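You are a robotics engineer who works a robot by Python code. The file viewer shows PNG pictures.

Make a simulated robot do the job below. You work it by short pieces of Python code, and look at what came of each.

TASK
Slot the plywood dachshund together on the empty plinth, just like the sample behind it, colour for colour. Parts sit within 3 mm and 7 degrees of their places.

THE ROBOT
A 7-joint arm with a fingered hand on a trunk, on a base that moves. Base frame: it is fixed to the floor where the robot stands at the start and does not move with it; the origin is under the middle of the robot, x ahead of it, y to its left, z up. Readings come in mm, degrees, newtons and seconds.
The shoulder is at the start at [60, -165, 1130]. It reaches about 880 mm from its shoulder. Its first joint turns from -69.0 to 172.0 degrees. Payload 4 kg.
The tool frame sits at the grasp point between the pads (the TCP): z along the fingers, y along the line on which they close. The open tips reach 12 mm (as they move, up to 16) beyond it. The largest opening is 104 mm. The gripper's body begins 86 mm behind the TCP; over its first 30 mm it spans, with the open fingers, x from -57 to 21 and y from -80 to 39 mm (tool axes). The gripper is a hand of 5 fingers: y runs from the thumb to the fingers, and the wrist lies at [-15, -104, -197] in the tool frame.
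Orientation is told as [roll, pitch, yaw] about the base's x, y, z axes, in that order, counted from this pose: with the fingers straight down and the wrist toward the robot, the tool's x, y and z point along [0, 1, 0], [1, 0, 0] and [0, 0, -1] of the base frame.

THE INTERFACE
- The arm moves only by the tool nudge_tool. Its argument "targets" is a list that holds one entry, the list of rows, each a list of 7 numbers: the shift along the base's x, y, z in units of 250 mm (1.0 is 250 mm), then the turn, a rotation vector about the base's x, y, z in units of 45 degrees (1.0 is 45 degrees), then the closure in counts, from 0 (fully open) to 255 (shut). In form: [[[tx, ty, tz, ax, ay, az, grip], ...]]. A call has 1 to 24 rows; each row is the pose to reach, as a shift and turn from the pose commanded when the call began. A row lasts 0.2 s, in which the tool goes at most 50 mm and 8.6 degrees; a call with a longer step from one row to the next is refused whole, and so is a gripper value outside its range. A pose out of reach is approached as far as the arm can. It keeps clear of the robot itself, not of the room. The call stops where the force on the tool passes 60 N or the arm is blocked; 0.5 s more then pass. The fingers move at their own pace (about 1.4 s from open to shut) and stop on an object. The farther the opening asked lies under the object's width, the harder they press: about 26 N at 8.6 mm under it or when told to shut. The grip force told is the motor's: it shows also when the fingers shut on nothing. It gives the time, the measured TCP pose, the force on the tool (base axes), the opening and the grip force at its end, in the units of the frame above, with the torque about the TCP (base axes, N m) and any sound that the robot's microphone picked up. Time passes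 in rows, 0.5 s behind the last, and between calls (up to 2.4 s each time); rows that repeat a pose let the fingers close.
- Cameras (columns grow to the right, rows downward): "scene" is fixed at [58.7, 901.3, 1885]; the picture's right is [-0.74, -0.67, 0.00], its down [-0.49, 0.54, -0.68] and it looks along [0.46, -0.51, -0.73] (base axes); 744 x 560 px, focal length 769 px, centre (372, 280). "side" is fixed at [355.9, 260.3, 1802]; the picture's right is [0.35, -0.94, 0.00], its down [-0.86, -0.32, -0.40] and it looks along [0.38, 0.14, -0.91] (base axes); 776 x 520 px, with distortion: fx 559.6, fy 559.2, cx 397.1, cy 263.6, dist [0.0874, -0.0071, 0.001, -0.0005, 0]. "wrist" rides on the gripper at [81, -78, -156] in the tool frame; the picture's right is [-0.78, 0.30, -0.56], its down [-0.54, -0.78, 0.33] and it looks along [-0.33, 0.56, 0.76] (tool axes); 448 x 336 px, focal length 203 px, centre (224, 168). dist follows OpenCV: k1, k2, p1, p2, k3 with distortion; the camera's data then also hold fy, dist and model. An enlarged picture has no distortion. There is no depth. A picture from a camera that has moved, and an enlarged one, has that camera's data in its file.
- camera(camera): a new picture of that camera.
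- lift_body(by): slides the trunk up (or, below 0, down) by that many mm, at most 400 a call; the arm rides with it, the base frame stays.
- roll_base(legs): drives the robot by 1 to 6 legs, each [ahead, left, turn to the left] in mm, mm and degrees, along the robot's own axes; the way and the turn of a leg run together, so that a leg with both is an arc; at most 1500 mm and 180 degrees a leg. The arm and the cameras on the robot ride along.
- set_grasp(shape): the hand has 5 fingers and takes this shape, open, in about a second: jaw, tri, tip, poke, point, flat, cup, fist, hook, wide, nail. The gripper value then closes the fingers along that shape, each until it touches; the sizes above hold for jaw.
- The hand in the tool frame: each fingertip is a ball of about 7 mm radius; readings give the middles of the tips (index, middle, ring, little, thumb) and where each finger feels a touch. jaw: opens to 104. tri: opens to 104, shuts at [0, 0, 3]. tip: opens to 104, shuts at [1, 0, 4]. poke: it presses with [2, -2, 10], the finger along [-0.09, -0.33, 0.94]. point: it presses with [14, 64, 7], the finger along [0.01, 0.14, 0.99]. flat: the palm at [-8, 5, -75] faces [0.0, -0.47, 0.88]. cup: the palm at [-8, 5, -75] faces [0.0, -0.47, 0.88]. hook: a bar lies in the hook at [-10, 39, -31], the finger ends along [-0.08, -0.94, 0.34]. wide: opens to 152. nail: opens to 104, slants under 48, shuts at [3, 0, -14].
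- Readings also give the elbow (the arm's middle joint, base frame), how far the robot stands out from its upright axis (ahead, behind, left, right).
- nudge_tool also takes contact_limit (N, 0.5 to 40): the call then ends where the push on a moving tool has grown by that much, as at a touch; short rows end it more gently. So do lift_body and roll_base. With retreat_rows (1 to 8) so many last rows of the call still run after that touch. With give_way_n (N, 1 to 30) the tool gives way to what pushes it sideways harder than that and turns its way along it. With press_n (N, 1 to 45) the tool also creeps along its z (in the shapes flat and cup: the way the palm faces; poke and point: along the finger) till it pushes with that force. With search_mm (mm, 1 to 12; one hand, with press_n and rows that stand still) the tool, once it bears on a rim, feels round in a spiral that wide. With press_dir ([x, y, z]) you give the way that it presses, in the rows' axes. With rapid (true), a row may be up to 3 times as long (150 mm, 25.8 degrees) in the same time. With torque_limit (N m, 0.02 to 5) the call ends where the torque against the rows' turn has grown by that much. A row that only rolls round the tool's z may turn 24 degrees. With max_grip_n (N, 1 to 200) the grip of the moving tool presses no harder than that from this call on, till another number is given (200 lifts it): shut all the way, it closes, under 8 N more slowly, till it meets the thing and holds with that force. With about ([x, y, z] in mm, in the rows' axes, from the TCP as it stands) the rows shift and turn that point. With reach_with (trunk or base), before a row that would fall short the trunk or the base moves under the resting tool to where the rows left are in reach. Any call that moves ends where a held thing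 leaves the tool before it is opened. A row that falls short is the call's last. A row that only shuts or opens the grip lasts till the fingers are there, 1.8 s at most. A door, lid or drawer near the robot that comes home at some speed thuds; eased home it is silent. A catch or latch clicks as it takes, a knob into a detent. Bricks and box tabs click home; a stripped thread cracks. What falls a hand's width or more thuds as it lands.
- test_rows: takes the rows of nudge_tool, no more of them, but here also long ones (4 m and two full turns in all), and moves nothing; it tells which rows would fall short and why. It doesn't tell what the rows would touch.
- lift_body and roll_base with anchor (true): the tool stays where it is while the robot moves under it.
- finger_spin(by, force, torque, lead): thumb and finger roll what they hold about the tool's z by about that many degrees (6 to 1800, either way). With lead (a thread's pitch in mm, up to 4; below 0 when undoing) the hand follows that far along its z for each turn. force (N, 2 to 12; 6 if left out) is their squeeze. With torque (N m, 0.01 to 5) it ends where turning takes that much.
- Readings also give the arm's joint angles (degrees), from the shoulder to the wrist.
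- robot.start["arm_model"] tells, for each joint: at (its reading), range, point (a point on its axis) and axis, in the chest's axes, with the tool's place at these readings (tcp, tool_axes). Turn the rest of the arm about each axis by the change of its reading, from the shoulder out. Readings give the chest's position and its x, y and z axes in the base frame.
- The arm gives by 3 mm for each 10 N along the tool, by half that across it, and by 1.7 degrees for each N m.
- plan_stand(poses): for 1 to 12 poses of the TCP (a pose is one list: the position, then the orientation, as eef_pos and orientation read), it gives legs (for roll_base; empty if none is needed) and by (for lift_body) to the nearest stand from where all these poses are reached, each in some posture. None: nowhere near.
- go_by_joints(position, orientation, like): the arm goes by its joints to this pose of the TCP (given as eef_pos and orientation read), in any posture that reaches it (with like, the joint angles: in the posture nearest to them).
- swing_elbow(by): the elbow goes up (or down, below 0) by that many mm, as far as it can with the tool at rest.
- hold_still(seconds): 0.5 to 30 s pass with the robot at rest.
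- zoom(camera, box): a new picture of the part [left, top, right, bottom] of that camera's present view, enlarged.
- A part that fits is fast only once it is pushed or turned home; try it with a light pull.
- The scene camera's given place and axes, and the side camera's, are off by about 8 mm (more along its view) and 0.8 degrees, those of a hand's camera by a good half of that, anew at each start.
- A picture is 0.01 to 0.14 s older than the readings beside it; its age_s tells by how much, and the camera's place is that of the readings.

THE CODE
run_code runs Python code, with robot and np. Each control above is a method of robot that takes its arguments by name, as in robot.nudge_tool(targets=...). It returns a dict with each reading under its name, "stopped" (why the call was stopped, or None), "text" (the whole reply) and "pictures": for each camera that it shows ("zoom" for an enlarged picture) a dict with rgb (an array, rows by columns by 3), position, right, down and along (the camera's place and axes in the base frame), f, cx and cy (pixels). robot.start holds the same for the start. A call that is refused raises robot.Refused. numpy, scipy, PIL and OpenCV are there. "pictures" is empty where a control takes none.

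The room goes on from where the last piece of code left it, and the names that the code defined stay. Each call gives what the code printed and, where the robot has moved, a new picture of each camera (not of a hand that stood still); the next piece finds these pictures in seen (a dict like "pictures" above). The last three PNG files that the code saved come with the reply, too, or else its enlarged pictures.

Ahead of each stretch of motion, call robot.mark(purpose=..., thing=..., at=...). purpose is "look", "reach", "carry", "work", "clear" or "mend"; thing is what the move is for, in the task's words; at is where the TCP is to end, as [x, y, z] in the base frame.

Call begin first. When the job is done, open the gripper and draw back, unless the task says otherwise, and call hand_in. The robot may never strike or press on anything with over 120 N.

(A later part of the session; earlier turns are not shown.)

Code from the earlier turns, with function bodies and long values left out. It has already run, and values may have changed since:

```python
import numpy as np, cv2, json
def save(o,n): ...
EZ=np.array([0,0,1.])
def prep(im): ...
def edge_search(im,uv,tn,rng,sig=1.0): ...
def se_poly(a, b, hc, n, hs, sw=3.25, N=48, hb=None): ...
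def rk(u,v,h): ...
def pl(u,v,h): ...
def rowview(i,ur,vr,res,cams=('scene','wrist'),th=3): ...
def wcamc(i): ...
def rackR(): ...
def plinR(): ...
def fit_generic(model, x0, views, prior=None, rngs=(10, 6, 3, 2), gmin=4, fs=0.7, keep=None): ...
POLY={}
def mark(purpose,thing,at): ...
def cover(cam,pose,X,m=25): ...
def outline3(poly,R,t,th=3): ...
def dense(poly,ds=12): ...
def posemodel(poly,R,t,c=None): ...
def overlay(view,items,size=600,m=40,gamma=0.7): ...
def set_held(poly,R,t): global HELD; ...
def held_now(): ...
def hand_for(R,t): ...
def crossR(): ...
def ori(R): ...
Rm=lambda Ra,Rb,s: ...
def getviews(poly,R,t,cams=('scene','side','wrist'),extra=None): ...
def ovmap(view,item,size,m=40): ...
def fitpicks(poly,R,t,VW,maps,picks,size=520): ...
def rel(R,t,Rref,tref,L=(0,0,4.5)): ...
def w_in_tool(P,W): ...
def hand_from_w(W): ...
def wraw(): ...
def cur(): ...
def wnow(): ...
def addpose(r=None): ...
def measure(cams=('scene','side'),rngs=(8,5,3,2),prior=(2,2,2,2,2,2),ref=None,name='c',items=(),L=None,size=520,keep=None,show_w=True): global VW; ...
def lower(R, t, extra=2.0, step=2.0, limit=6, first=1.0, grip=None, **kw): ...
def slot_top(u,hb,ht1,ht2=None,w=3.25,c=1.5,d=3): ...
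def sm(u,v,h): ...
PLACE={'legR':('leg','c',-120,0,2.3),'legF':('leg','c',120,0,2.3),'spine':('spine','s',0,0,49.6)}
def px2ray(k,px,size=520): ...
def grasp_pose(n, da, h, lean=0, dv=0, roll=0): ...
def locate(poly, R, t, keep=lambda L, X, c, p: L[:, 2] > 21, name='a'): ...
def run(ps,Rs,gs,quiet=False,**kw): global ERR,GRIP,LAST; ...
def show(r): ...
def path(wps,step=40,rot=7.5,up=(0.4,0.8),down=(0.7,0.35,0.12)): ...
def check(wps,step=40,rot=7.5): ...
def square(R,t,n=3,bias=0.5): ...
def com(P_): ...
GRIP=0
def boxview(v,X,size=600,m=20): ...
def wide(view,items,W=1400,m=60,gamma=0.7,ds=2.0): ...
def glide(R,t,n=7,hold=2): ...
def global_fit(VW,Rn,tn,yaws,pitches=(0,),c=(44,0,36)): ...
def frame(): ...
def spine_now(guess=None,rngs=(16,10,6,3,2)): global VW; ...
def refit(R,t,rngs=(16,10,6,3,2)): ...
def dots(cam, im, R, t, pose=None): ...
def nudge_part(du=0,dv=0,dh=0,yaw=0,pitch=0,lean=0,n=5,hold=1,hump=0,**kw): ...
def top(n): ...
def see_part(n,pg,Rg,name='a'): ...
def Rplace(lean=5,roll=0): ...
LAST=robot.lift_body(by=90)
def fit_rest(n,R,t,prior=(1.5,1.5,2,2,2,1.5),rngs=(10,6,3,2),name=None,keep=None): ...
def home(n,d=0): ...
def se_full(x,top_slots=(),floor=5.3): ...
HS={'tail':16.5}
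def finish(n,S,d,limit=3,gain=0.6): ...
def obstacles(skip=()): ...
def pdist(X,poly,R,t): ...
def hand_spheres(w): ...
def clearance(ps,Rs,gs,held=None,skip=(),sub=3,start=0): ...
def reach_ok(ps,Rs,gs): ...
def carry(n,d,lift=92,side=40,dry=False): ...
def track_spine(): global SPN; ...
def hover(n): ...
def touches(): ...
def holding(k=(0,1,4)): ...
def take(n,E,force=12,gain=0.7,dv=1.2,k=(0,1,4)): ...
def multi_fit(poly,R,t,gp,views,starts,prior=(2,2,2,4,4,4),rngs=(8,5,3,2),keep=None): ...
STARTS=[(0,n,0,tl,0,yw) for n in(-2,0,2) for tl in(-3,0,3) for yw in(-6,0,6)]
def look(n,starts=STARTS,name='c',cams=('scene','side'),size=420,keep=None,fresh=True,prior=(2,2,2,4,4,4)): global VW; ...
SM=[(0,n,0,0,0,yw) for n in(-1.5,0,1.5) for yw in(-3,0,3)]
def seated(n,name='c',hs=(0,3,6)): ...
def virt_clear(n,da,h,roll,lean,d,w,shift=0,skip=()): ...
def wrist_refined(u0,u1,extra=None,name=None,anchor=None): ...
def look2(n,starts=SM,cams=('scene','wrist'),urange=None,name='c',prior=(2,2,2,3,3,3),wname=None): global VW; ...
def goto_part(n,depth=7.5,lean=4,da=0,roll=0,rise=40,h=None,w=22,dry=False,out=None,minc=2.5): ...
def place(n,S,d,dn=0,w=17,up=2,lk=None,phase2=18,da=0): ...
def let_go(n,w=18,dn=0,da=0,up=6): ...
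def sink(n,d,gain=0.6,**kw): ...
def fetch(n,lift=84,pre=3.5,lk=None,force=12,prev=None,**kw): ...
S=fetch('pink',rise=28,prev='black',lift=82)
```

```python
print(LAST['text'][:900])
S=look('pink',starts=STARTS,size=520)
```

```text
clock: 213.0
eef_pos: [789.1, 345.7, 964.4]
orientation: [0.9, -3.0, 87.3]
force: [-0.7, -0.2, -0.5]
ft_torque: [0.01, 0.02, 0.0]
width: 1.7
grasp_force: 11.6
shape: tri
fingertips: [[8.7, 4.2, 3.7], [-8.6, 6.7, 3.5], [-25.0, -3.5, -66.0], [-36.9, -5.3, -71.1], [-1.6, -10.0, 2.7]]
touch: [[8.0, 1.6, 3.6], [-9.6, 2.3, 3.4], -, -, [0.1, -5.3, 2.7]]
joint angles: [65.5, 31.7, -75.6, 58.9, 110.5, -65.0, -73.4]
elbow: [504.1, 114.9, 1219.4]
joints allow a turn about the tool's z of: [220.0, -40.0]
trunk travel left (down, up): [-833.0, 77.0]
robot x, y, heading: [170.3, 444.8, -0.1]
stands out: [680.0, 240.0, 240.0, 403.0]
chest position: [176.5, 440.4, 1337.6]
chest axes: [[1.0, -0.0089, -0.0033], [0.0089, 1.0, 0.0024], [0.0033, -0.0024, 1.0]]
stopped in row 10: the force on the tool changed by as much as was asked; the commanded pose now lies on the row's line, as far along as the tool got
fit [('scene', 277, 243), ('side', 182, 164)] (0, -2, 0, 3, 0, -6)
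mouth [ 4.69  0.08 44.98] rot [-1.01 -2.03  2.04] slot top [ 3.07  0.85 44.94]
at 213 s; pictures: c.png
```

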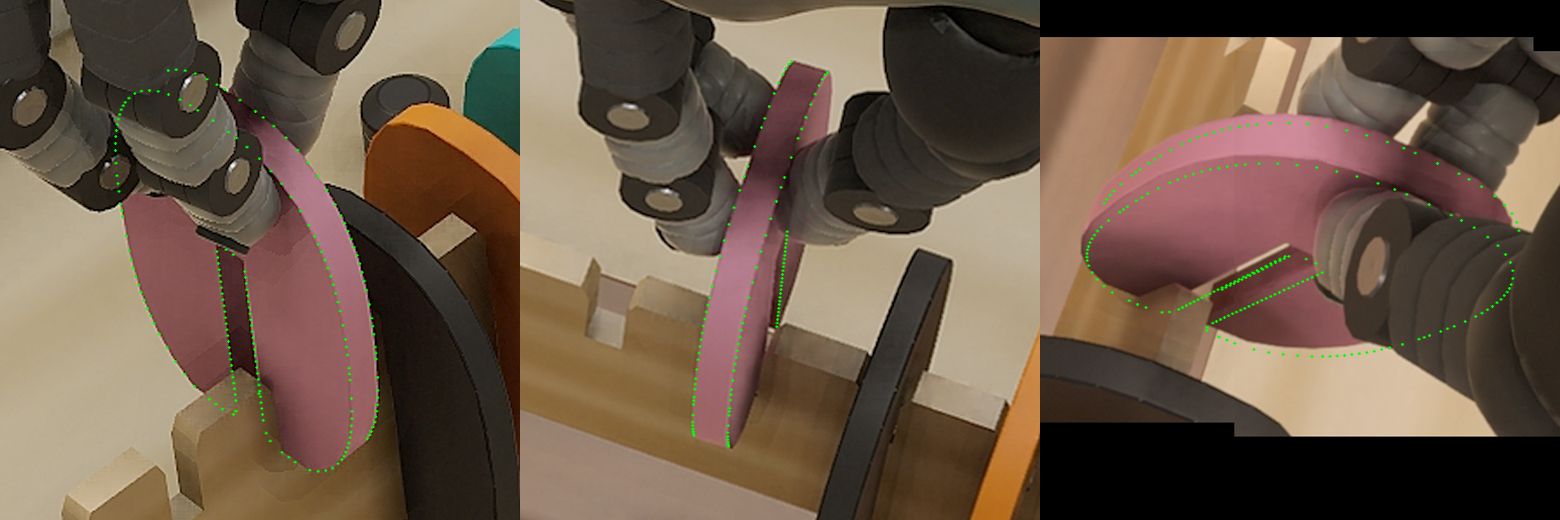

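```python
n='pink'
pt,Rt=hand_for(*home(n,47.5)); p0,Rh0=cur(); print(home(n)[0].T@(pt-p0))
mark('mend','pink rib',pt)
run([p0+1.5*EZ+0.3*np.r_[(pt-p0)[:2],0],pt],[Rm(Rh0,Rt,0.3),Rt],[GRIP]*2)
S=look(n,starts=STARTS,size=520)
```

```text
[-2.03 -1.22  2.7 ]
pos [785.7, 343.2, 966.7] ori [2.9, -3.8, 85.2] F [0.9, 0.9, 0.6] T [-0.03, -0.02, -0.02] w 2.0 gf 12.8 stop 
    ['touch: [[9.0, 1.7, 3.9], [-8.7, 1.5, 2.9], -, -, [-0.2, -3.5, 2.7]]']
  off aim [ 1.91 -0.4   0.56] off command [ 1.91 -0.4   0.56]
fit [('scene', 280, 249), ('side', 187, 170)] (0, 0, 0, -3, 0, 0)
mouth [-0.76  0.19 47.6 ] rot [0.6  0.53 0.35] slot top [-0.33 -0.28 47.6 ]
at 214 s; pictures: scene, wrist, side, c.png
```

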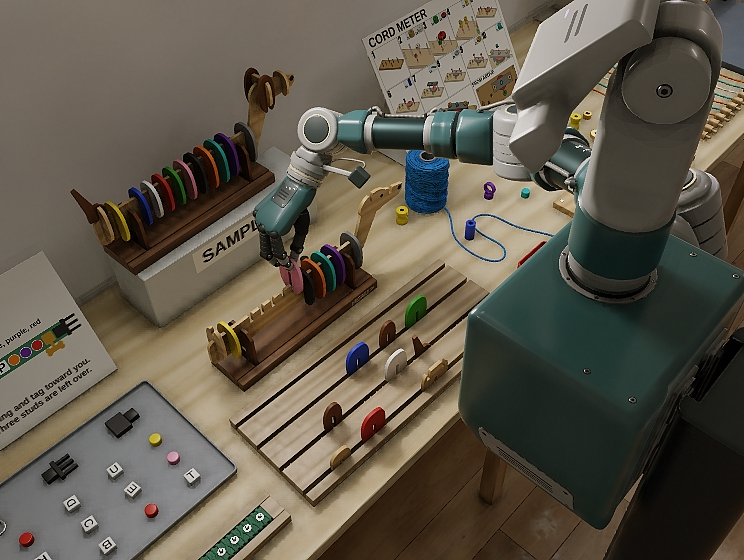

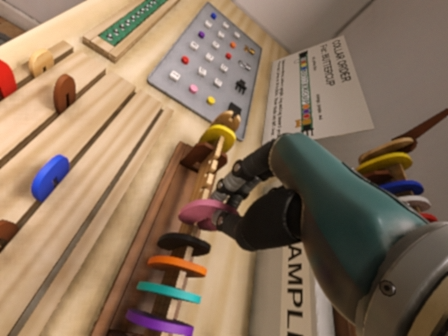

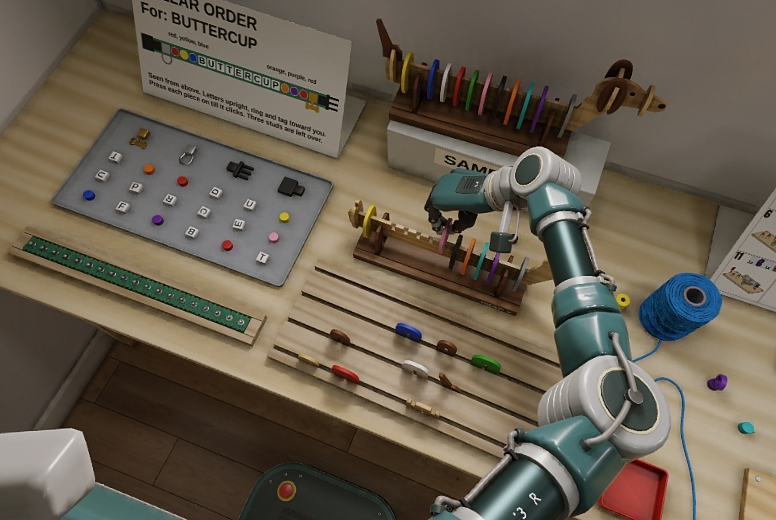

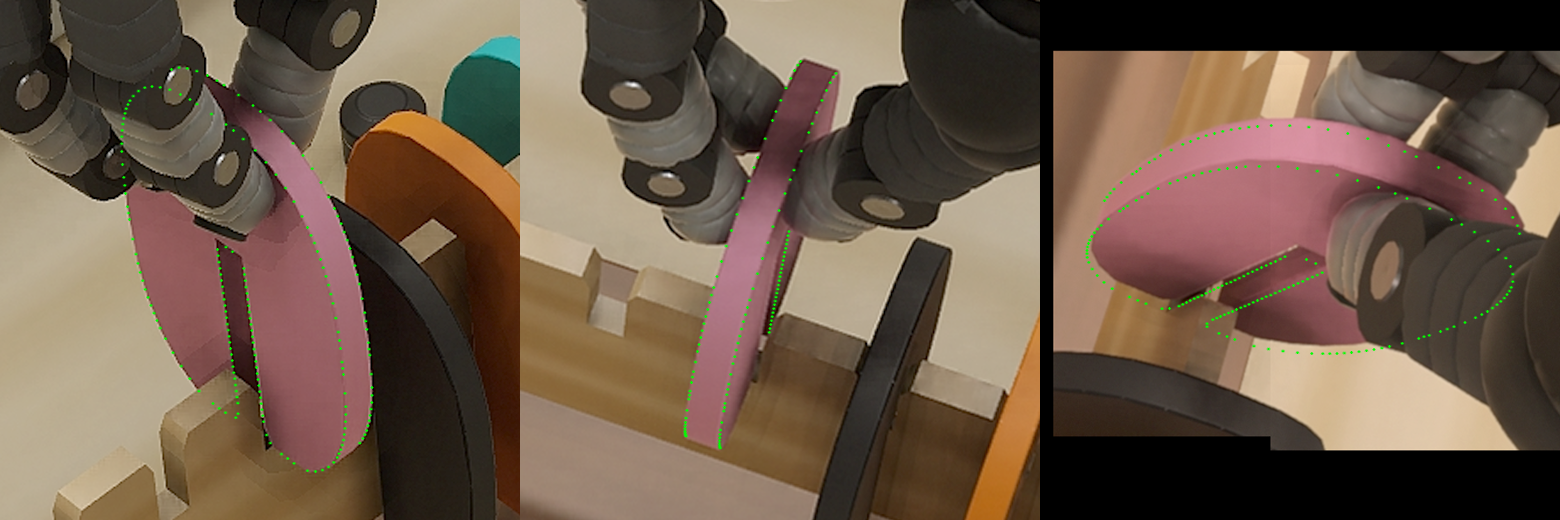

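```python
n='pink'
mark('carry','pink rib',hand_for(*home(n,0))[0])
p0,Rh0=cur(); D=S['top'][2]-22; dz=np.r_[1,3,5.5,8.5,np.arange(13,D-2,5),D]
run([p0-EZ*z for z in dz],[Rh0]*len(dz),[GRIP]*len(dz),contact_limit=2.5); assert not LAST['stopped']
S=look(n,starts=SM,prior=(2,2,2,2,2,2),name='b'); assert S['n']>280 and abs(S['top'][1])<2.6 and abs(S['top'][2]-22)<4 and abs(S['mouth'][0])<1.8
finish(n,S,8); assert not LAST['stopped'] and LAST['force'][2]<2.5
let_go(n,w=18,dn=3.5,up=6)
S=fetch('green',rise=28,prev='pink',lift=82)
```

```text
pos [785.3, 342.3, 940.9] ori [2.8, -3.8, 85.2] F [0.4, -0.2, -1.3] T [-0.02, -0.03, 0.02] w 2.0 gf 12.4 stop 
    ['touch: [[9.0, 1.6, 3.5], [-8.7, 2.8, 3.6], -, -, [0.9, -3.6, 3.0]]']
  off aim [-1.6  -2.16 -1.07] off command [ 0.3  -2.55 -0.51]
fit [('scene', 279, 238), ('side', 165, 139)] (0, 0, 0, 0, 0, -3)
mouth [-0.61 -0.08 21.36] rot [ 1.   -0.43  0.32] slot top [-0.95 -0.87 21.35]
shift 0.3 down 13.350000000000001
pos [785.8, 344.2, 927.9] ori [2.9, -3.8, 85.1] F [0.8, -0.5, 0.1] T [0.0, -0.06, 0.01] w 1.9 gf 12.1 stop 
    ['touch: [[9.0, 1.5, 4.2], [-8.6, 1.2, 2.5], -, -, [1.3, -4.1, 3.2]]']
  off aim [1.83 0.56 1.74] off command [ 2.14 -2.    1.23]
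pos [785.0, 347.0, 934.6] ori [2.9, -3.8, 85.1] F [-0.1, 0.1, 0.5] T [-0.01, -0.03, 0.01] w 12.8 gf 0.1 stop 
  off aim [-0.65  1.8  -1.02] off command [ 1.49 -0.2   0.2 ]
[[8.5, 12.3, 3.8], [-8.3, 13.9, 3.8], [-24.8, -4.8, -64.3], [-37.6, -5.4, -68.7], [-0.5, -16.1, 2.6]]
clearance [(('hand', 'green'), (7.0, 15)), (('hand', 'black'), (11.9, 1)), (('hand', 'pink'), (13.6, 1)), (('hand', 'spine'), (25.0, 1))]
17 rows
pos [619.8, 206.5, 875.8] ori [0.2, -4.0, -3.0] F [-0.1, -0.9, -0.3] T [-0.01, 0.03, 0.01] w 20.5 gf 0.1 stop 
  off aim [-0.73  0.45 -0.76] off command [ 0.76  0.25 -0.55]
seen off [-0.06  0.46 -0.64] [('wrist', 215, 144)] hand off the grasp (u,v,h) [-0.39 -0.17  0.19]
spine rest [ 0.02 -0.52  0.04 -0.01  0.01  0.11] [('scene', 1482, 1204), ('side', 1671, 1096)]
spine now [array([-0.61,  0.07, -0.35]), array([-0.61,  0.16,  0.37])]
pink seated off [-0.1  -0.27 -1.  ] [0.17 0.08 0.04] [('scene', 287, 239), ('side', 142, 141)]
pos [619.9, 206.4, 875.0] ori [0.2, -4.0, -3.0] F [-0.9, -0.1, 0.3] T [0.01, 0.03, -0.01] w 1.9 gf 11.4 stop 
    ['touch: [-, [-8.6, 0.0, 5.2], -, -, [-0.7, -5.6, 3.6]]']
  off aim [-0.47 -0.12 -0.13] off command [ 0.29  0.13 -0.68]
[[8.8, 7.9, 3.9], [-9.5, 5.3, 4.7], [-24.5, -6.4, -55.9], [-37.4, -9.0, -62.2], [-0.1, -13.2, 3.2]] grip point on part [-0.19  0.24 72.15]
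Traceback (most recent call last):
  File "code103", line 8, in <module>
    S=fetch('green',rise=28,prev='pink',lift=82)
  File "code94", line 7, in fetch
    take(n,E,force=force)
    ~~~~^^^^^^^^^^^^^^^^^
  File "code78", line 14, in take
    assert holding(k)
           ~~~~~~~^^^
AssertionError
at 224 s; pictures: scene, wrist, side, b.png
```

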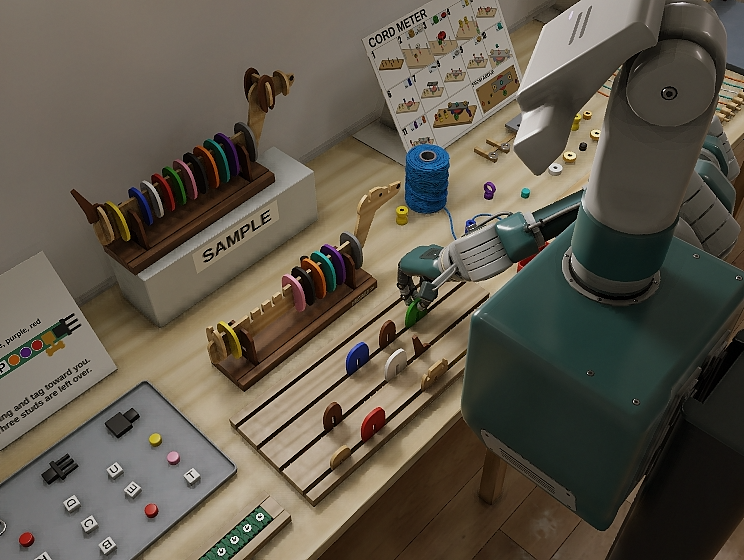

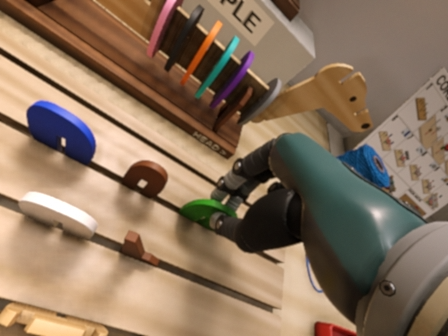

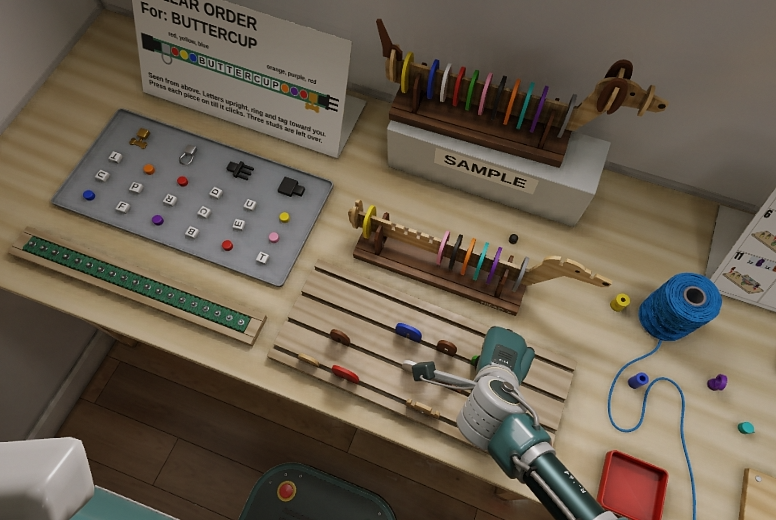

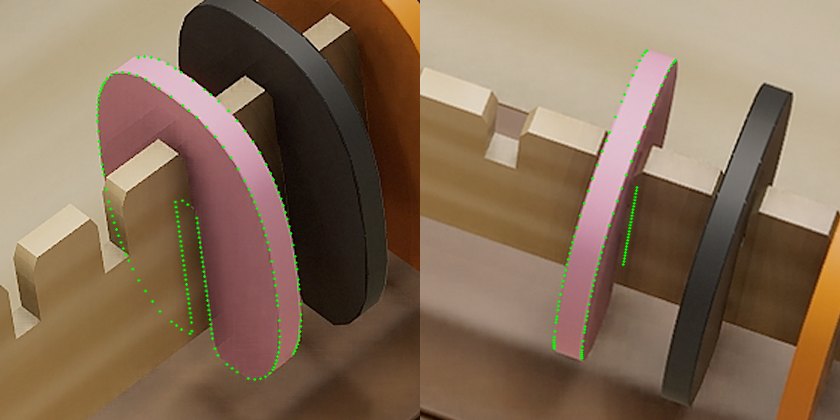

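```python
r=robot.camera(camera='wrist'); print(r['text'][:700])
n='green'; R,t=held_now()
VW=getviews(POLY[n],R,t,('scene','wrist'))
save(np.hstack([overlay(v,[(POLY[n],R,t)],600) for v in VW]),'c')
```

```text
taken
at 224 s; pictures: c.png
```

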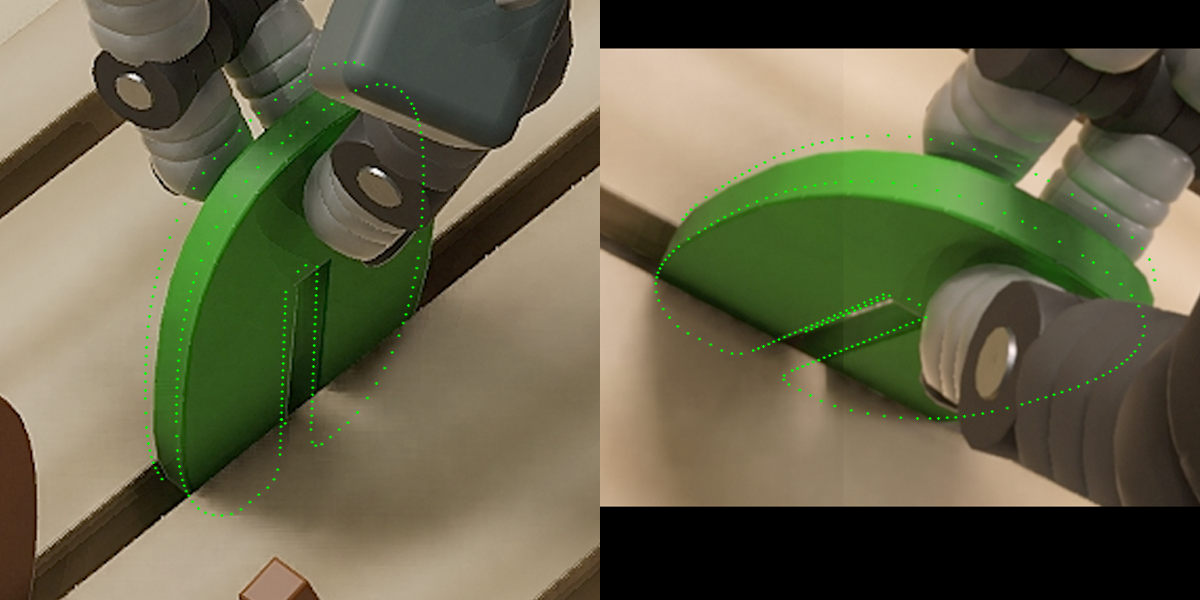

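```python
n='green'
R,t=held_now(); gp=HELD['R'].T@(np.array([0,0,3.])-HELD['t']); gp[1]=0
set_held(POLY[n],*posemodel(POLY[n],R,t,c=gp)([0,-2,0,0,0,3.5])[1:])
carry(n,hover(n),lift=82); print(holding())
S=look(n)
```

```text
clearance [(('part', 'spine'), (6.7, 17)), (('part', 'pink'), (18.0, 17)), (('part', 'earA'), (30.9, 2)), (('part', 'black'), (39.9, 13))]
18 rows
pos [786.0, 366.6, 987.1] ori [-0.2, -3.8, 85.5] F [0.0, -0.4, 0.6] T [0.01, 0.01, 0.01] w 2.4 gf 12.5 stop 
    ['touch: [[7.8, 0.6, 2.8], [-8.5, 1.7, 3.0], -, -, [-1.6, -3.6, 3.5]]']
  off aim [-0.44 -0.19  0.22] off command [-0.16 -0.06 -0.46]
[[7.8, 5.3, 3.7], [-8.8, 7.1, 2.9], [-24.9, -4.7, -66.3], [-36.5, -5.9, -69.9], [-1.2, -8.2, 2.2]]
True
fit [('scene', 287, 242), ('side', 239, 215)] (0, 0, 0, 3, 0, -6)
mouth [ 5.81 -0.5  69.29] rot [-0.21 -3.84 -0.87] slot top [ 2.9  -0.32 69.2 ]
at 228 s; pictures: scene, wrist, side, c.png
```

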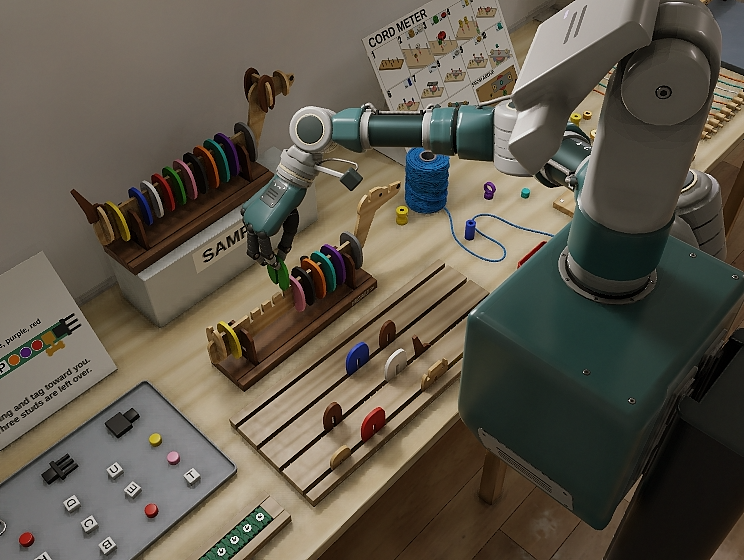

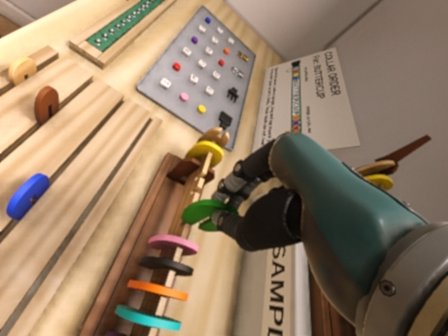

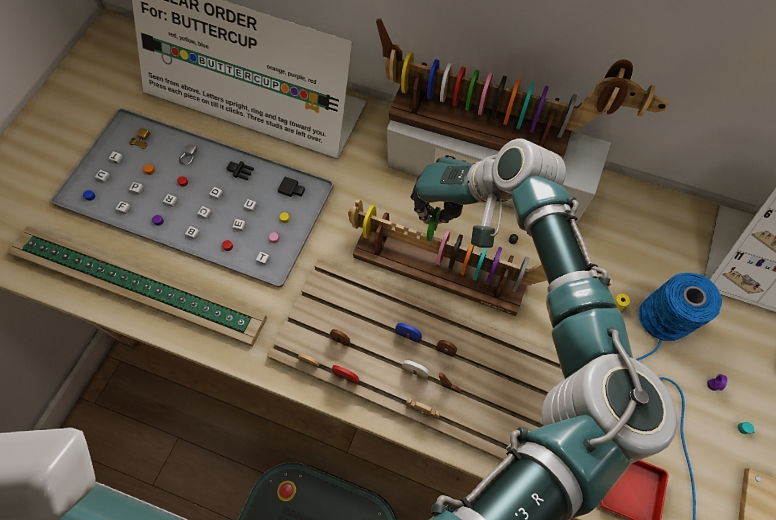

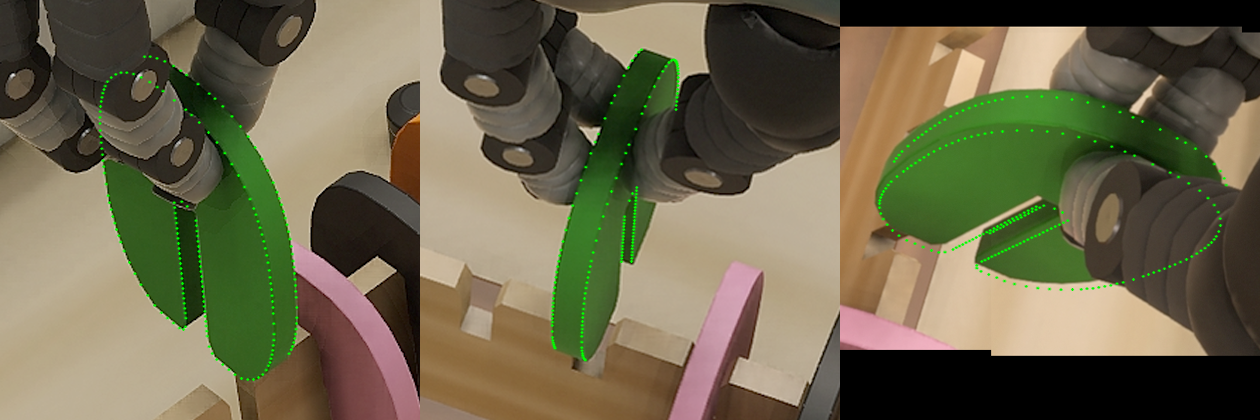

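```python
n='green'
sink(n,HS[n]-5.3+4.5,gain=0.8); assert not LAST['stopped']
S=look(n,starts=SM,prior=(2,2,2,3,3,3))
```

```text
shift [-0.86  0.1   0.01]
pos [786.7, 367.9, 965.4] ori [3.8, -4.0, 86.0] F [-0.7, -0.7, 0.0] T [0.01, 0.0, 0.03] w 2.4 gf 12.0 stop 
    ['touch: [[8.4, 1.4, 3.3], [-9.0, 2.6, 3.1], -, -, [-0.9, -4.5, 2.9]]']
  off aim [1.76 0.43 0.32] off command [ 1.6   0.37 -0.14]
fit [('scene', 277, 238), ('side', 182, 167)] (0, 0, 0, 0, 0, 3)
mouth [ 0.52  0.2  48.87] rot [0.34 0.65 0.39] slot top [ 1.02 -0.06 48.86]
at 230 s; pictures: scene, wrist, side, c.png
```

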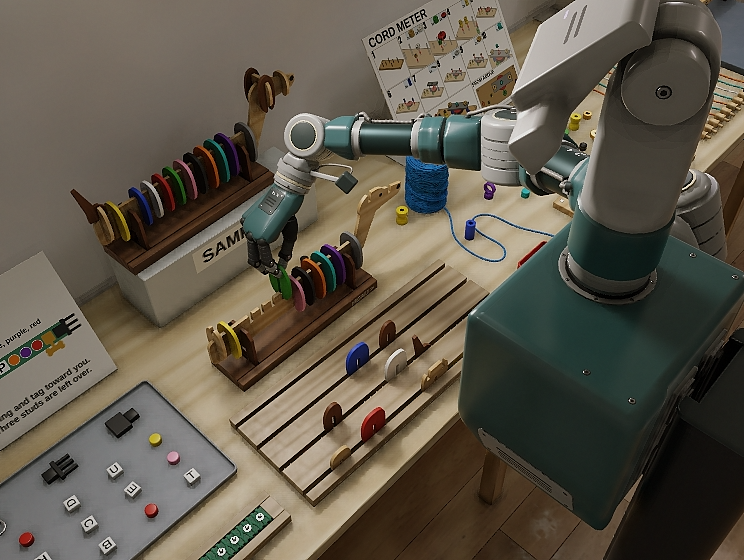

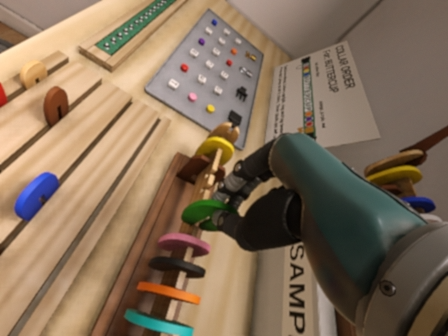

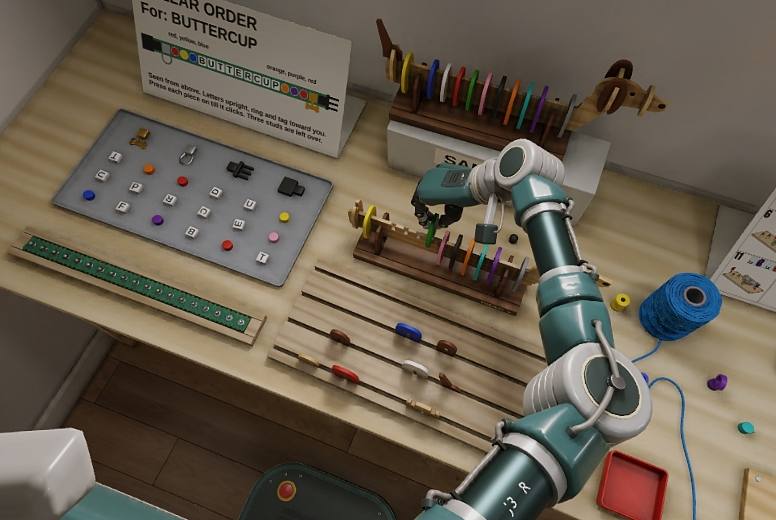

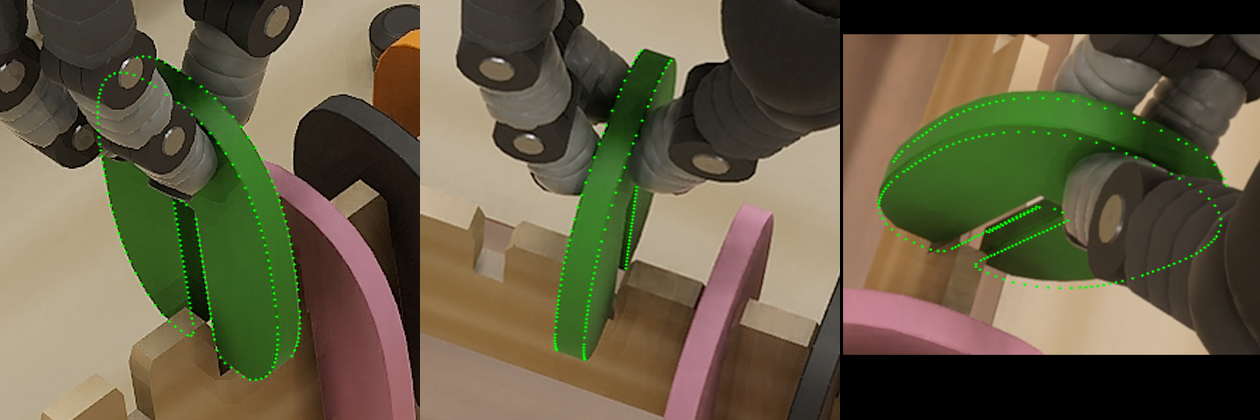

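```python
def down_to(n,S,d,limit=3):
    p0,Rh0=cur(); D=S['top'][2]-d; dz=np.r_[1,3,5.5,8.5,np.arange(13,D-4,5),D-2.5,D]
    run([p0-EZ*z for z in dz],[Rh0]*len(dz),[GRIP]*len(dz),contact_limit=limit); assert not LAST['stopped'] and LAST['force'][2]<2.5
down_to('green',S,8); let_go('green',w=18,dn=3.5,up=6)
S=fetch('red',rise=28,prev='green',lift=84)
```

```text
pos [785.8, 366.8, 925.2] ori [3.8, -4.0, 86.0] F [0.1, -0.5, 0.1] T [0.04, -0.02, 0.0] w 2.4 gf 11.8 stop 
    ['touch: [[8.3, 0.5, 2.6], [-8.6, 2.1, 2.8], -, -, [-0.7, -5.0, 2.2]]']
  off aim [-1.32 -1.59  0.52] off command [ 0.28 -1.22  0.37]
pos [787.1, 371.9, 931.2] ori [3.8, -4.0, 86.0] F [0.1, 0.8, 0.5] T [0.03, 0.04, 0.01] w 18.2 gf 0.1 stop 
  off aim [0.38 2.53 1.38] off command [0.65 1.31 1.75]
[[8.0, 15.0, 3.9], [-9.2, 15.1, 3.8], [-25.1, -5.6, -61.0], [-36.0, -8.7, -66.6], [0.1, -18.4, 1.9]]
clearance [(('hand', 'red'), (7.0, 15)), (('hand', 'green'), (11.9, 1)), (('hand', 'pink'), (12.9, 1)), (('hand', 'spine'), (23.5, 1))]
17 rows
pos [520.8, 426.7, 868.7] ori [0.0, -4.1, -2.6] F [-0.5, 0.4, -0.5] T [-0.01, 0.02, 0.0] w 21.9 gf 0.1 stop 
  off aim [-0.39 -0.59 -2.98] off command [ 0.26  0.72 -1.23]
seen off [-0.5  -0.02 -1.08] [('wrist', 217, 106)] hand off the grasp (u,v,h) [ 1.12  0.65 -1.6 ]
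spine rest [ 0.18 -0.14  0.03 -0.01  0.01 -0.  ] [('scene', 1436, 1150), ('side', 1634, 1039)]
spine now [array([-0.43, -0.07, -0.3 ]), array([-0.43,  0.01,  0.39])]
green seated off [-0.07 -0.11 -0.24] [0.1  0.75 0.12] [('scene', 285, 249), ('side', 148, 144)]
pos [521.5, 424.1, 871.8] ori [0.0, -4.1, -2.6] F [-0.1, -0.3, 0.1] T [0.02, 0.01, -0.01] w 3.5 gf 12.3 stop 
    ['touch: [[9.3, 2.2, 2.7], [-9.0, 2.2, 3.0], -, -, [0.0, -3.9, 3.4]]']
  off aim [ 1.4  -1.49  1.21] off command [ 1.66 -0.77 -0.02]
[[8.3, 7.7, 3.9], [-9.9, 7.0, 2.9], [-25.3, -6.8, -57.8], [-36.4, -7.7, -64.0], [-0.2, -9.3, 1.9]] grip point on part [ 2.52  2.14 70.39]
clearance [(('part', 'spine'), (6.7, 17)), (('part', 'green'), (17.8, 15)), (('part', 'muzzle'), (38.3, 2)), (('part', 'earB'), (40.5, 4))]
18 rows
pos [789.1, 392.3, 984.4] ori [-0.8, -3.7, 85.5] F [0.8, -0.2, -0.8] T [0.02, 0.02, 0.0] w 3.3 gf 11.6 stop 
    ['touch: [[9.0, 1.7, 3.3], [-8.9, 2.8, 3.1], -, -, [0.5, -2.9, 2.9]]']
  off aim [-1.55 -0.16  0.81] off command [ 0.11 -0.93  0.79]
[[8.5, 7.4, 4.0], [-9.9, 7.0, 2.9], [-24.8, -4.2, -64.5], [-37.1, -6.1, -70.2], [-0.2, -9.3, 1.9]]
fit [('scene', 284, 248), ('side', 293, 264)] (0, 2, 0, -3, 0, -6)
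mouth [ 0.89 -0.13 68.54] rot [-1.54 -0.09 -4.88] slot top [ 0.87  0.98 68.53]
at 244 s; pictures: scene, wrist, side, b.png, c.png
```

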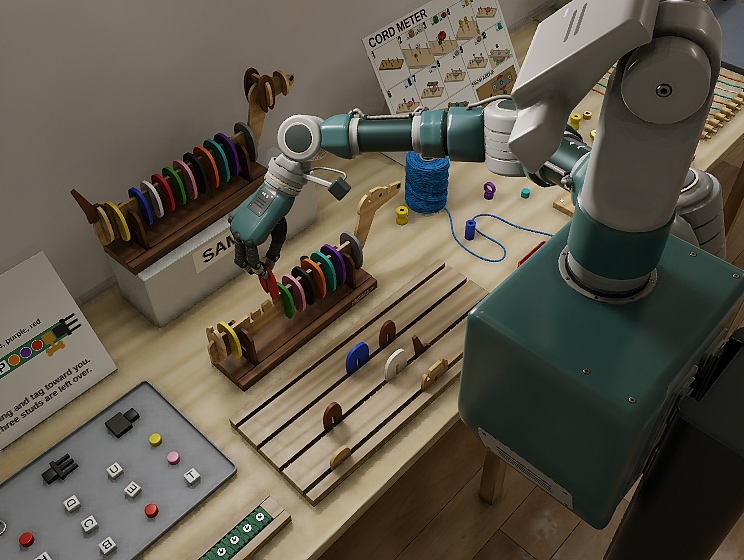

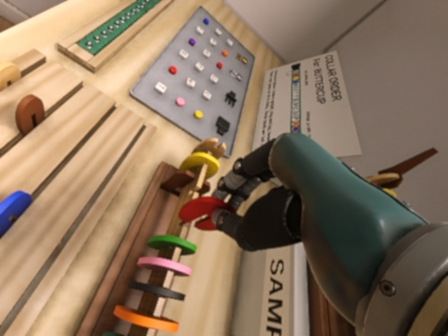

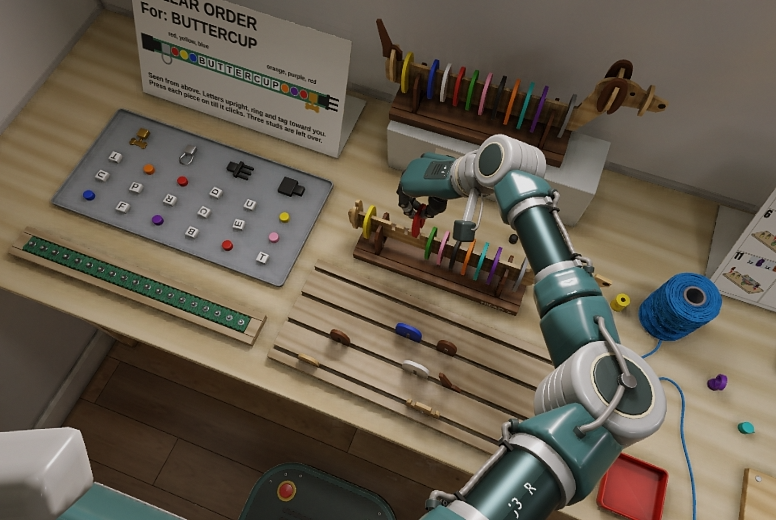

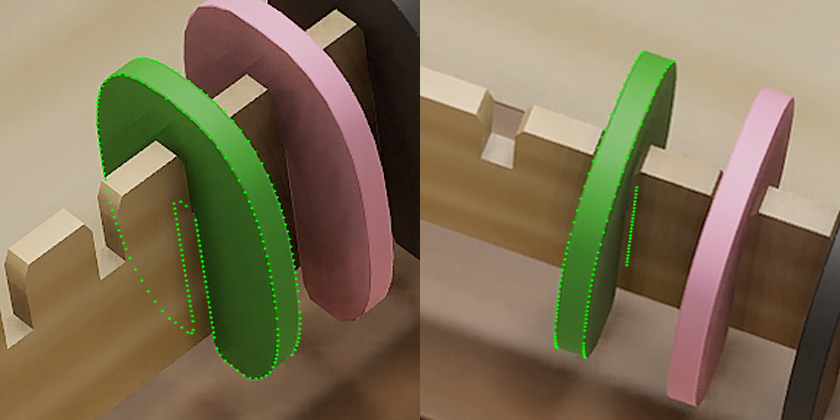

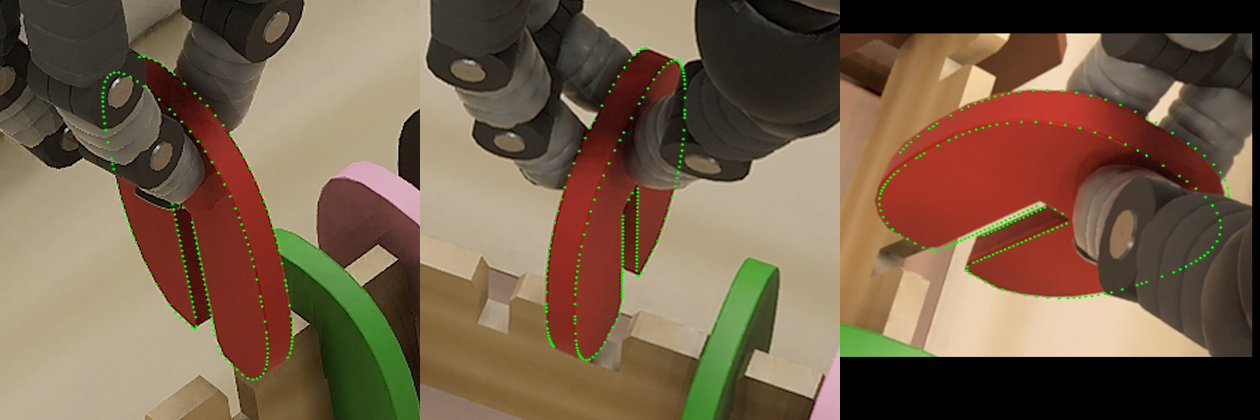

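```python
place('red',S,8,dn=3.5,w=18,up=6)
S=fetch('white',rise=28,prev='red',lift=86)
```

```text
shift [-0.29 -1.05 -0.  ]
pos [788.2, 391.8, 937.4] ori [-0.5, -5.4, 90.4] F [-1.0, 0.2, 0.6] T [-0.03, 0.02, -0.01] w 2.5 gf 11.7 stop 
    ['touch: [[9.1, 1.8, 2.7], [-9.7, 2.0, 2.9], -, -, [0.0, -4.0, 2.9]]']
  off aim [ 0.49  1.15 -0.07] off command [0.6  0.22 0.72]
fit [('scene', 262, 221), ('side', 182, 173)] (0, -1.5, 0, 0, 0, 3)
mouth [-0.66  1.66 22.22] rot [1.02 0.7  0.07] slot top [-0.15  0.92 22.22]
shift -0.3 down 14.219999999999999
pos [788.3, 390.6, 924.1] ori [-0.5, -5.4, 90.4] F [-0.2, 0.5, 0.9] T [-0.03, -0.02, -0.01] w 2.8 gf 12.2 stop 
    ['touch: [[6.9, 1.1, 3.0], [-9.5, 1.7, 3.7], -, -, [-0.7, -3.8, 2.8]]']
  off aim [-0.29 -0.03 -1.31] off command [ 0.31  0.19 -0.59]
pos [788.0, 392.6, 930.7] ori [-0.6, -5.4, 90.4] F [0.6, 0.0, 0.1] T [0.0, 0.01, 0.01] w 15.5 gf 0.0 stop 
  off aim [ 0.96 -2.13  1.58] off command [ 1.27 -1.94  0.98]
[[8.8, 13.9, 3.6], [-8.8, 13.8, 4.6], [-25.4, -5.0, -63.1], [-36.2, -7.1, -69.0], [-0.7, -16.5, 2.7]]
clearance [(('hand', 'white'), (7.0, 16)), (('hand', 'green'), (9.6, 1)), (('hand', 'red'), (12.9, 1)), (('hand', 'earA'), (19.7, 17))]
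18 rows
pos [572.5, 316.5, 870.8] ori [0.2, -3.8, -2.5] F [0.2, 0.6, 0.0] T [0.03, -0.01, 0.0] w 22.0 gf 0.1 stop 
  off aim [ 1.08 -0.28  1.68] off command [ 2.34 -2.22  2.67]
seen off [ 0.1  -0.27  1.33] [('wrist', 201, 120)] hand off the grasp (u,v,h) [0.11 2.38 0.65]
spine rest [ 0.04  0.27 -0.05 -0.01  0.   -0.05] [('scene', 1386, 1085), ('side', 1576, 982)]
spine now [array([-0.39,  0.31, -0.34]), array([-0.39,  0.17,  0.34])]
red seated off [-0.13 -0.19 -0.37] [0.14 0.47 0.6 ] [('scene', 268, 224), ('side', 238, 228)]
pos [572.6, 316.7, 871.0] ori [0.2, -3.8, -2.5] F [-0.12, 0.31, 0.24] T [-0.03, -0.02, 0.01] w 3.1 gf 12.0 stop 
    ['touch: [[8.9, 2.3, 2.8], [-8.9, 3.0, 3.6], -, -, [-0.2, -4.2, 2.7]]']
  off aim [0.06 0.15 0.25] off command [ 2.41 -2.07  2.91]
[[8.6, 6.9, 4.0], [-9.5, 7.0, 4.1], [-24.7, -6.7, -56.1], [-37.2, -8.5, -61.5], [-0.2, -10.4, 3.1]] grip point on part [-0.01  2.39 68.61]
clearance [(('part', 'spine'), (6.7, 17)), (('part', 'red'), (18.0, 17)), (('part', 'tail'), (18.7, 2)), (('part', 'blue'), (40.6, 5))]
18 rows
pos [785.0, 418.2, 979.3] ori [-0.7, -3.7, 85.3] F [0.1, 0.1, -1.4] T [0.0, 0.02, 0.0] w 1.7 gf 13.0 stop 
    ['touch: [[7.1, 1.9, 3.4], [-8.2, 2.7, 2.9], -, -, [-0.4, -4.1, 3.3]]']
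  off aim [-1.59  2.78 -2.57] off command [0.81 0.71 0.34]
[[8.2, 6.8, 4.0], [-9.5, 7.0, 4.1], [-26.1, -5.1, -65.9], [-37.4, -6.2, -70.1], [0.7, -8.8, 2.9]]
fit [('scene', 277, 246), ('side', 273, 236)] (0, 2, 0, -3, 0, 0)
mouth [-2.88  3.57 61.32] rot [-0.48  1.27 -4.7 ] slot top [-1.97  3.87 61.31]
at 259 s; pictures: scene, wrist, side, b.png, c.png
```

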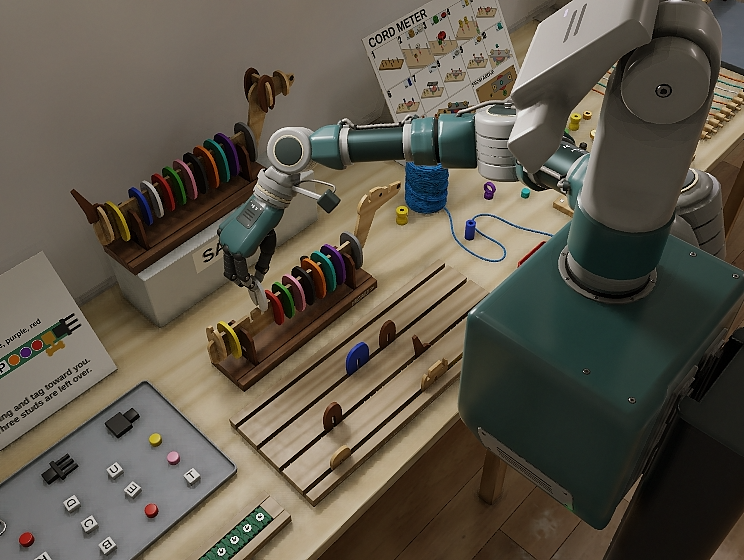

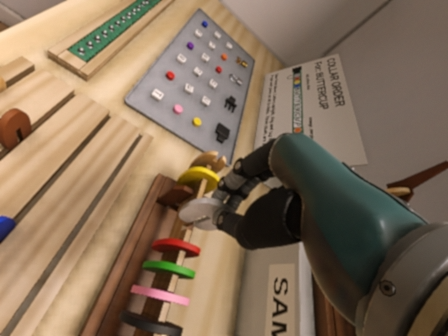

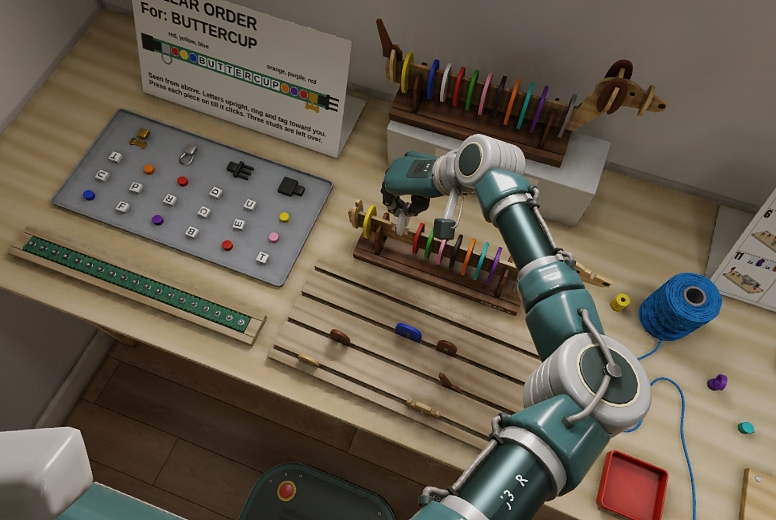

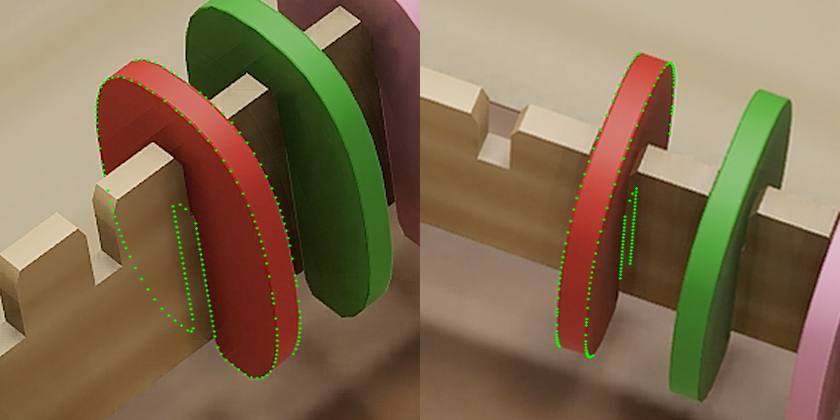

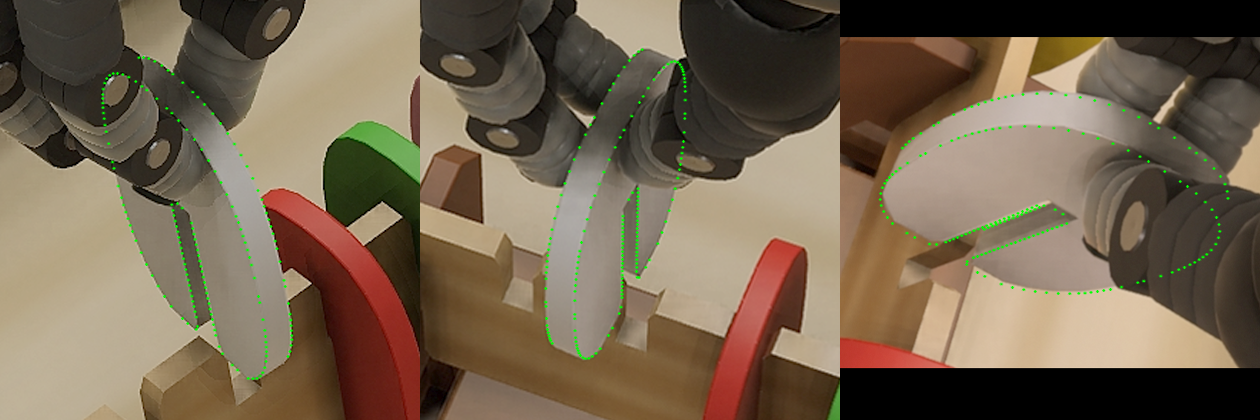

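```python
def square_sink(n,S,d,gain=0.75,limit=2.5):
    pt,Rt=hand_for(*home(n,d)); p0,Rh0=cur(); D=S['top'][2]-d
    sh=np.r_[gain*(pt-p0)[:2],0]; print('shift',home(n)[0].T@sh,'down',D)
    dz=np.r_[0,0.5,2,4,6.5,np.arange(9.5,D-1.5,4),D]; dz=dz[dz<=D]; ss=[0.65,1]+[1]*(len(dz)-2)
    return run([p0+sh*s-EZ*z for s,z in zip(ss,dz)],[Rm(Rh0,Rt,s) for s in ss],[GRIP]*len(dz),contact_limit=limit)
n='white'
square_sink(n,S,HS[n]-5.3+4.5); assert not LAST['stopped']
S=look(n,starts=SM,prior=(2,2,2,3,3,3))
```

```text
shift [ 1.07 -3.1  -0.02] down 16.65982989652698
pos [787.3, 414.0, 963.5] ori [-1.5, -4.3, 90.2] F [0.7, -0.1, -0.3] T [0.03, -0.01, -0.03] w 1.7 gf 12.1 stop 
    ['touch: [[7.3, 1.8, 2.6], [-8.5, 2.7, 3.3], -, -, [0.7, -4.0, 2.3]]']
  off aim [ 0.17 -1.36  0.32] off command [ 0.99 -0.65  0.66]
fit [('scene', 271, 233), ('side', 281, 247)] (0, 0, 0, 0, 0, 0)
mouth [ 0.02 -0.63 45.4 ] rot [-0.01  0.6   0.11] slot top [ 0.44 -0.63 45.4 ]
at 261 s; pictures: scene, wrist, side, c.png
```

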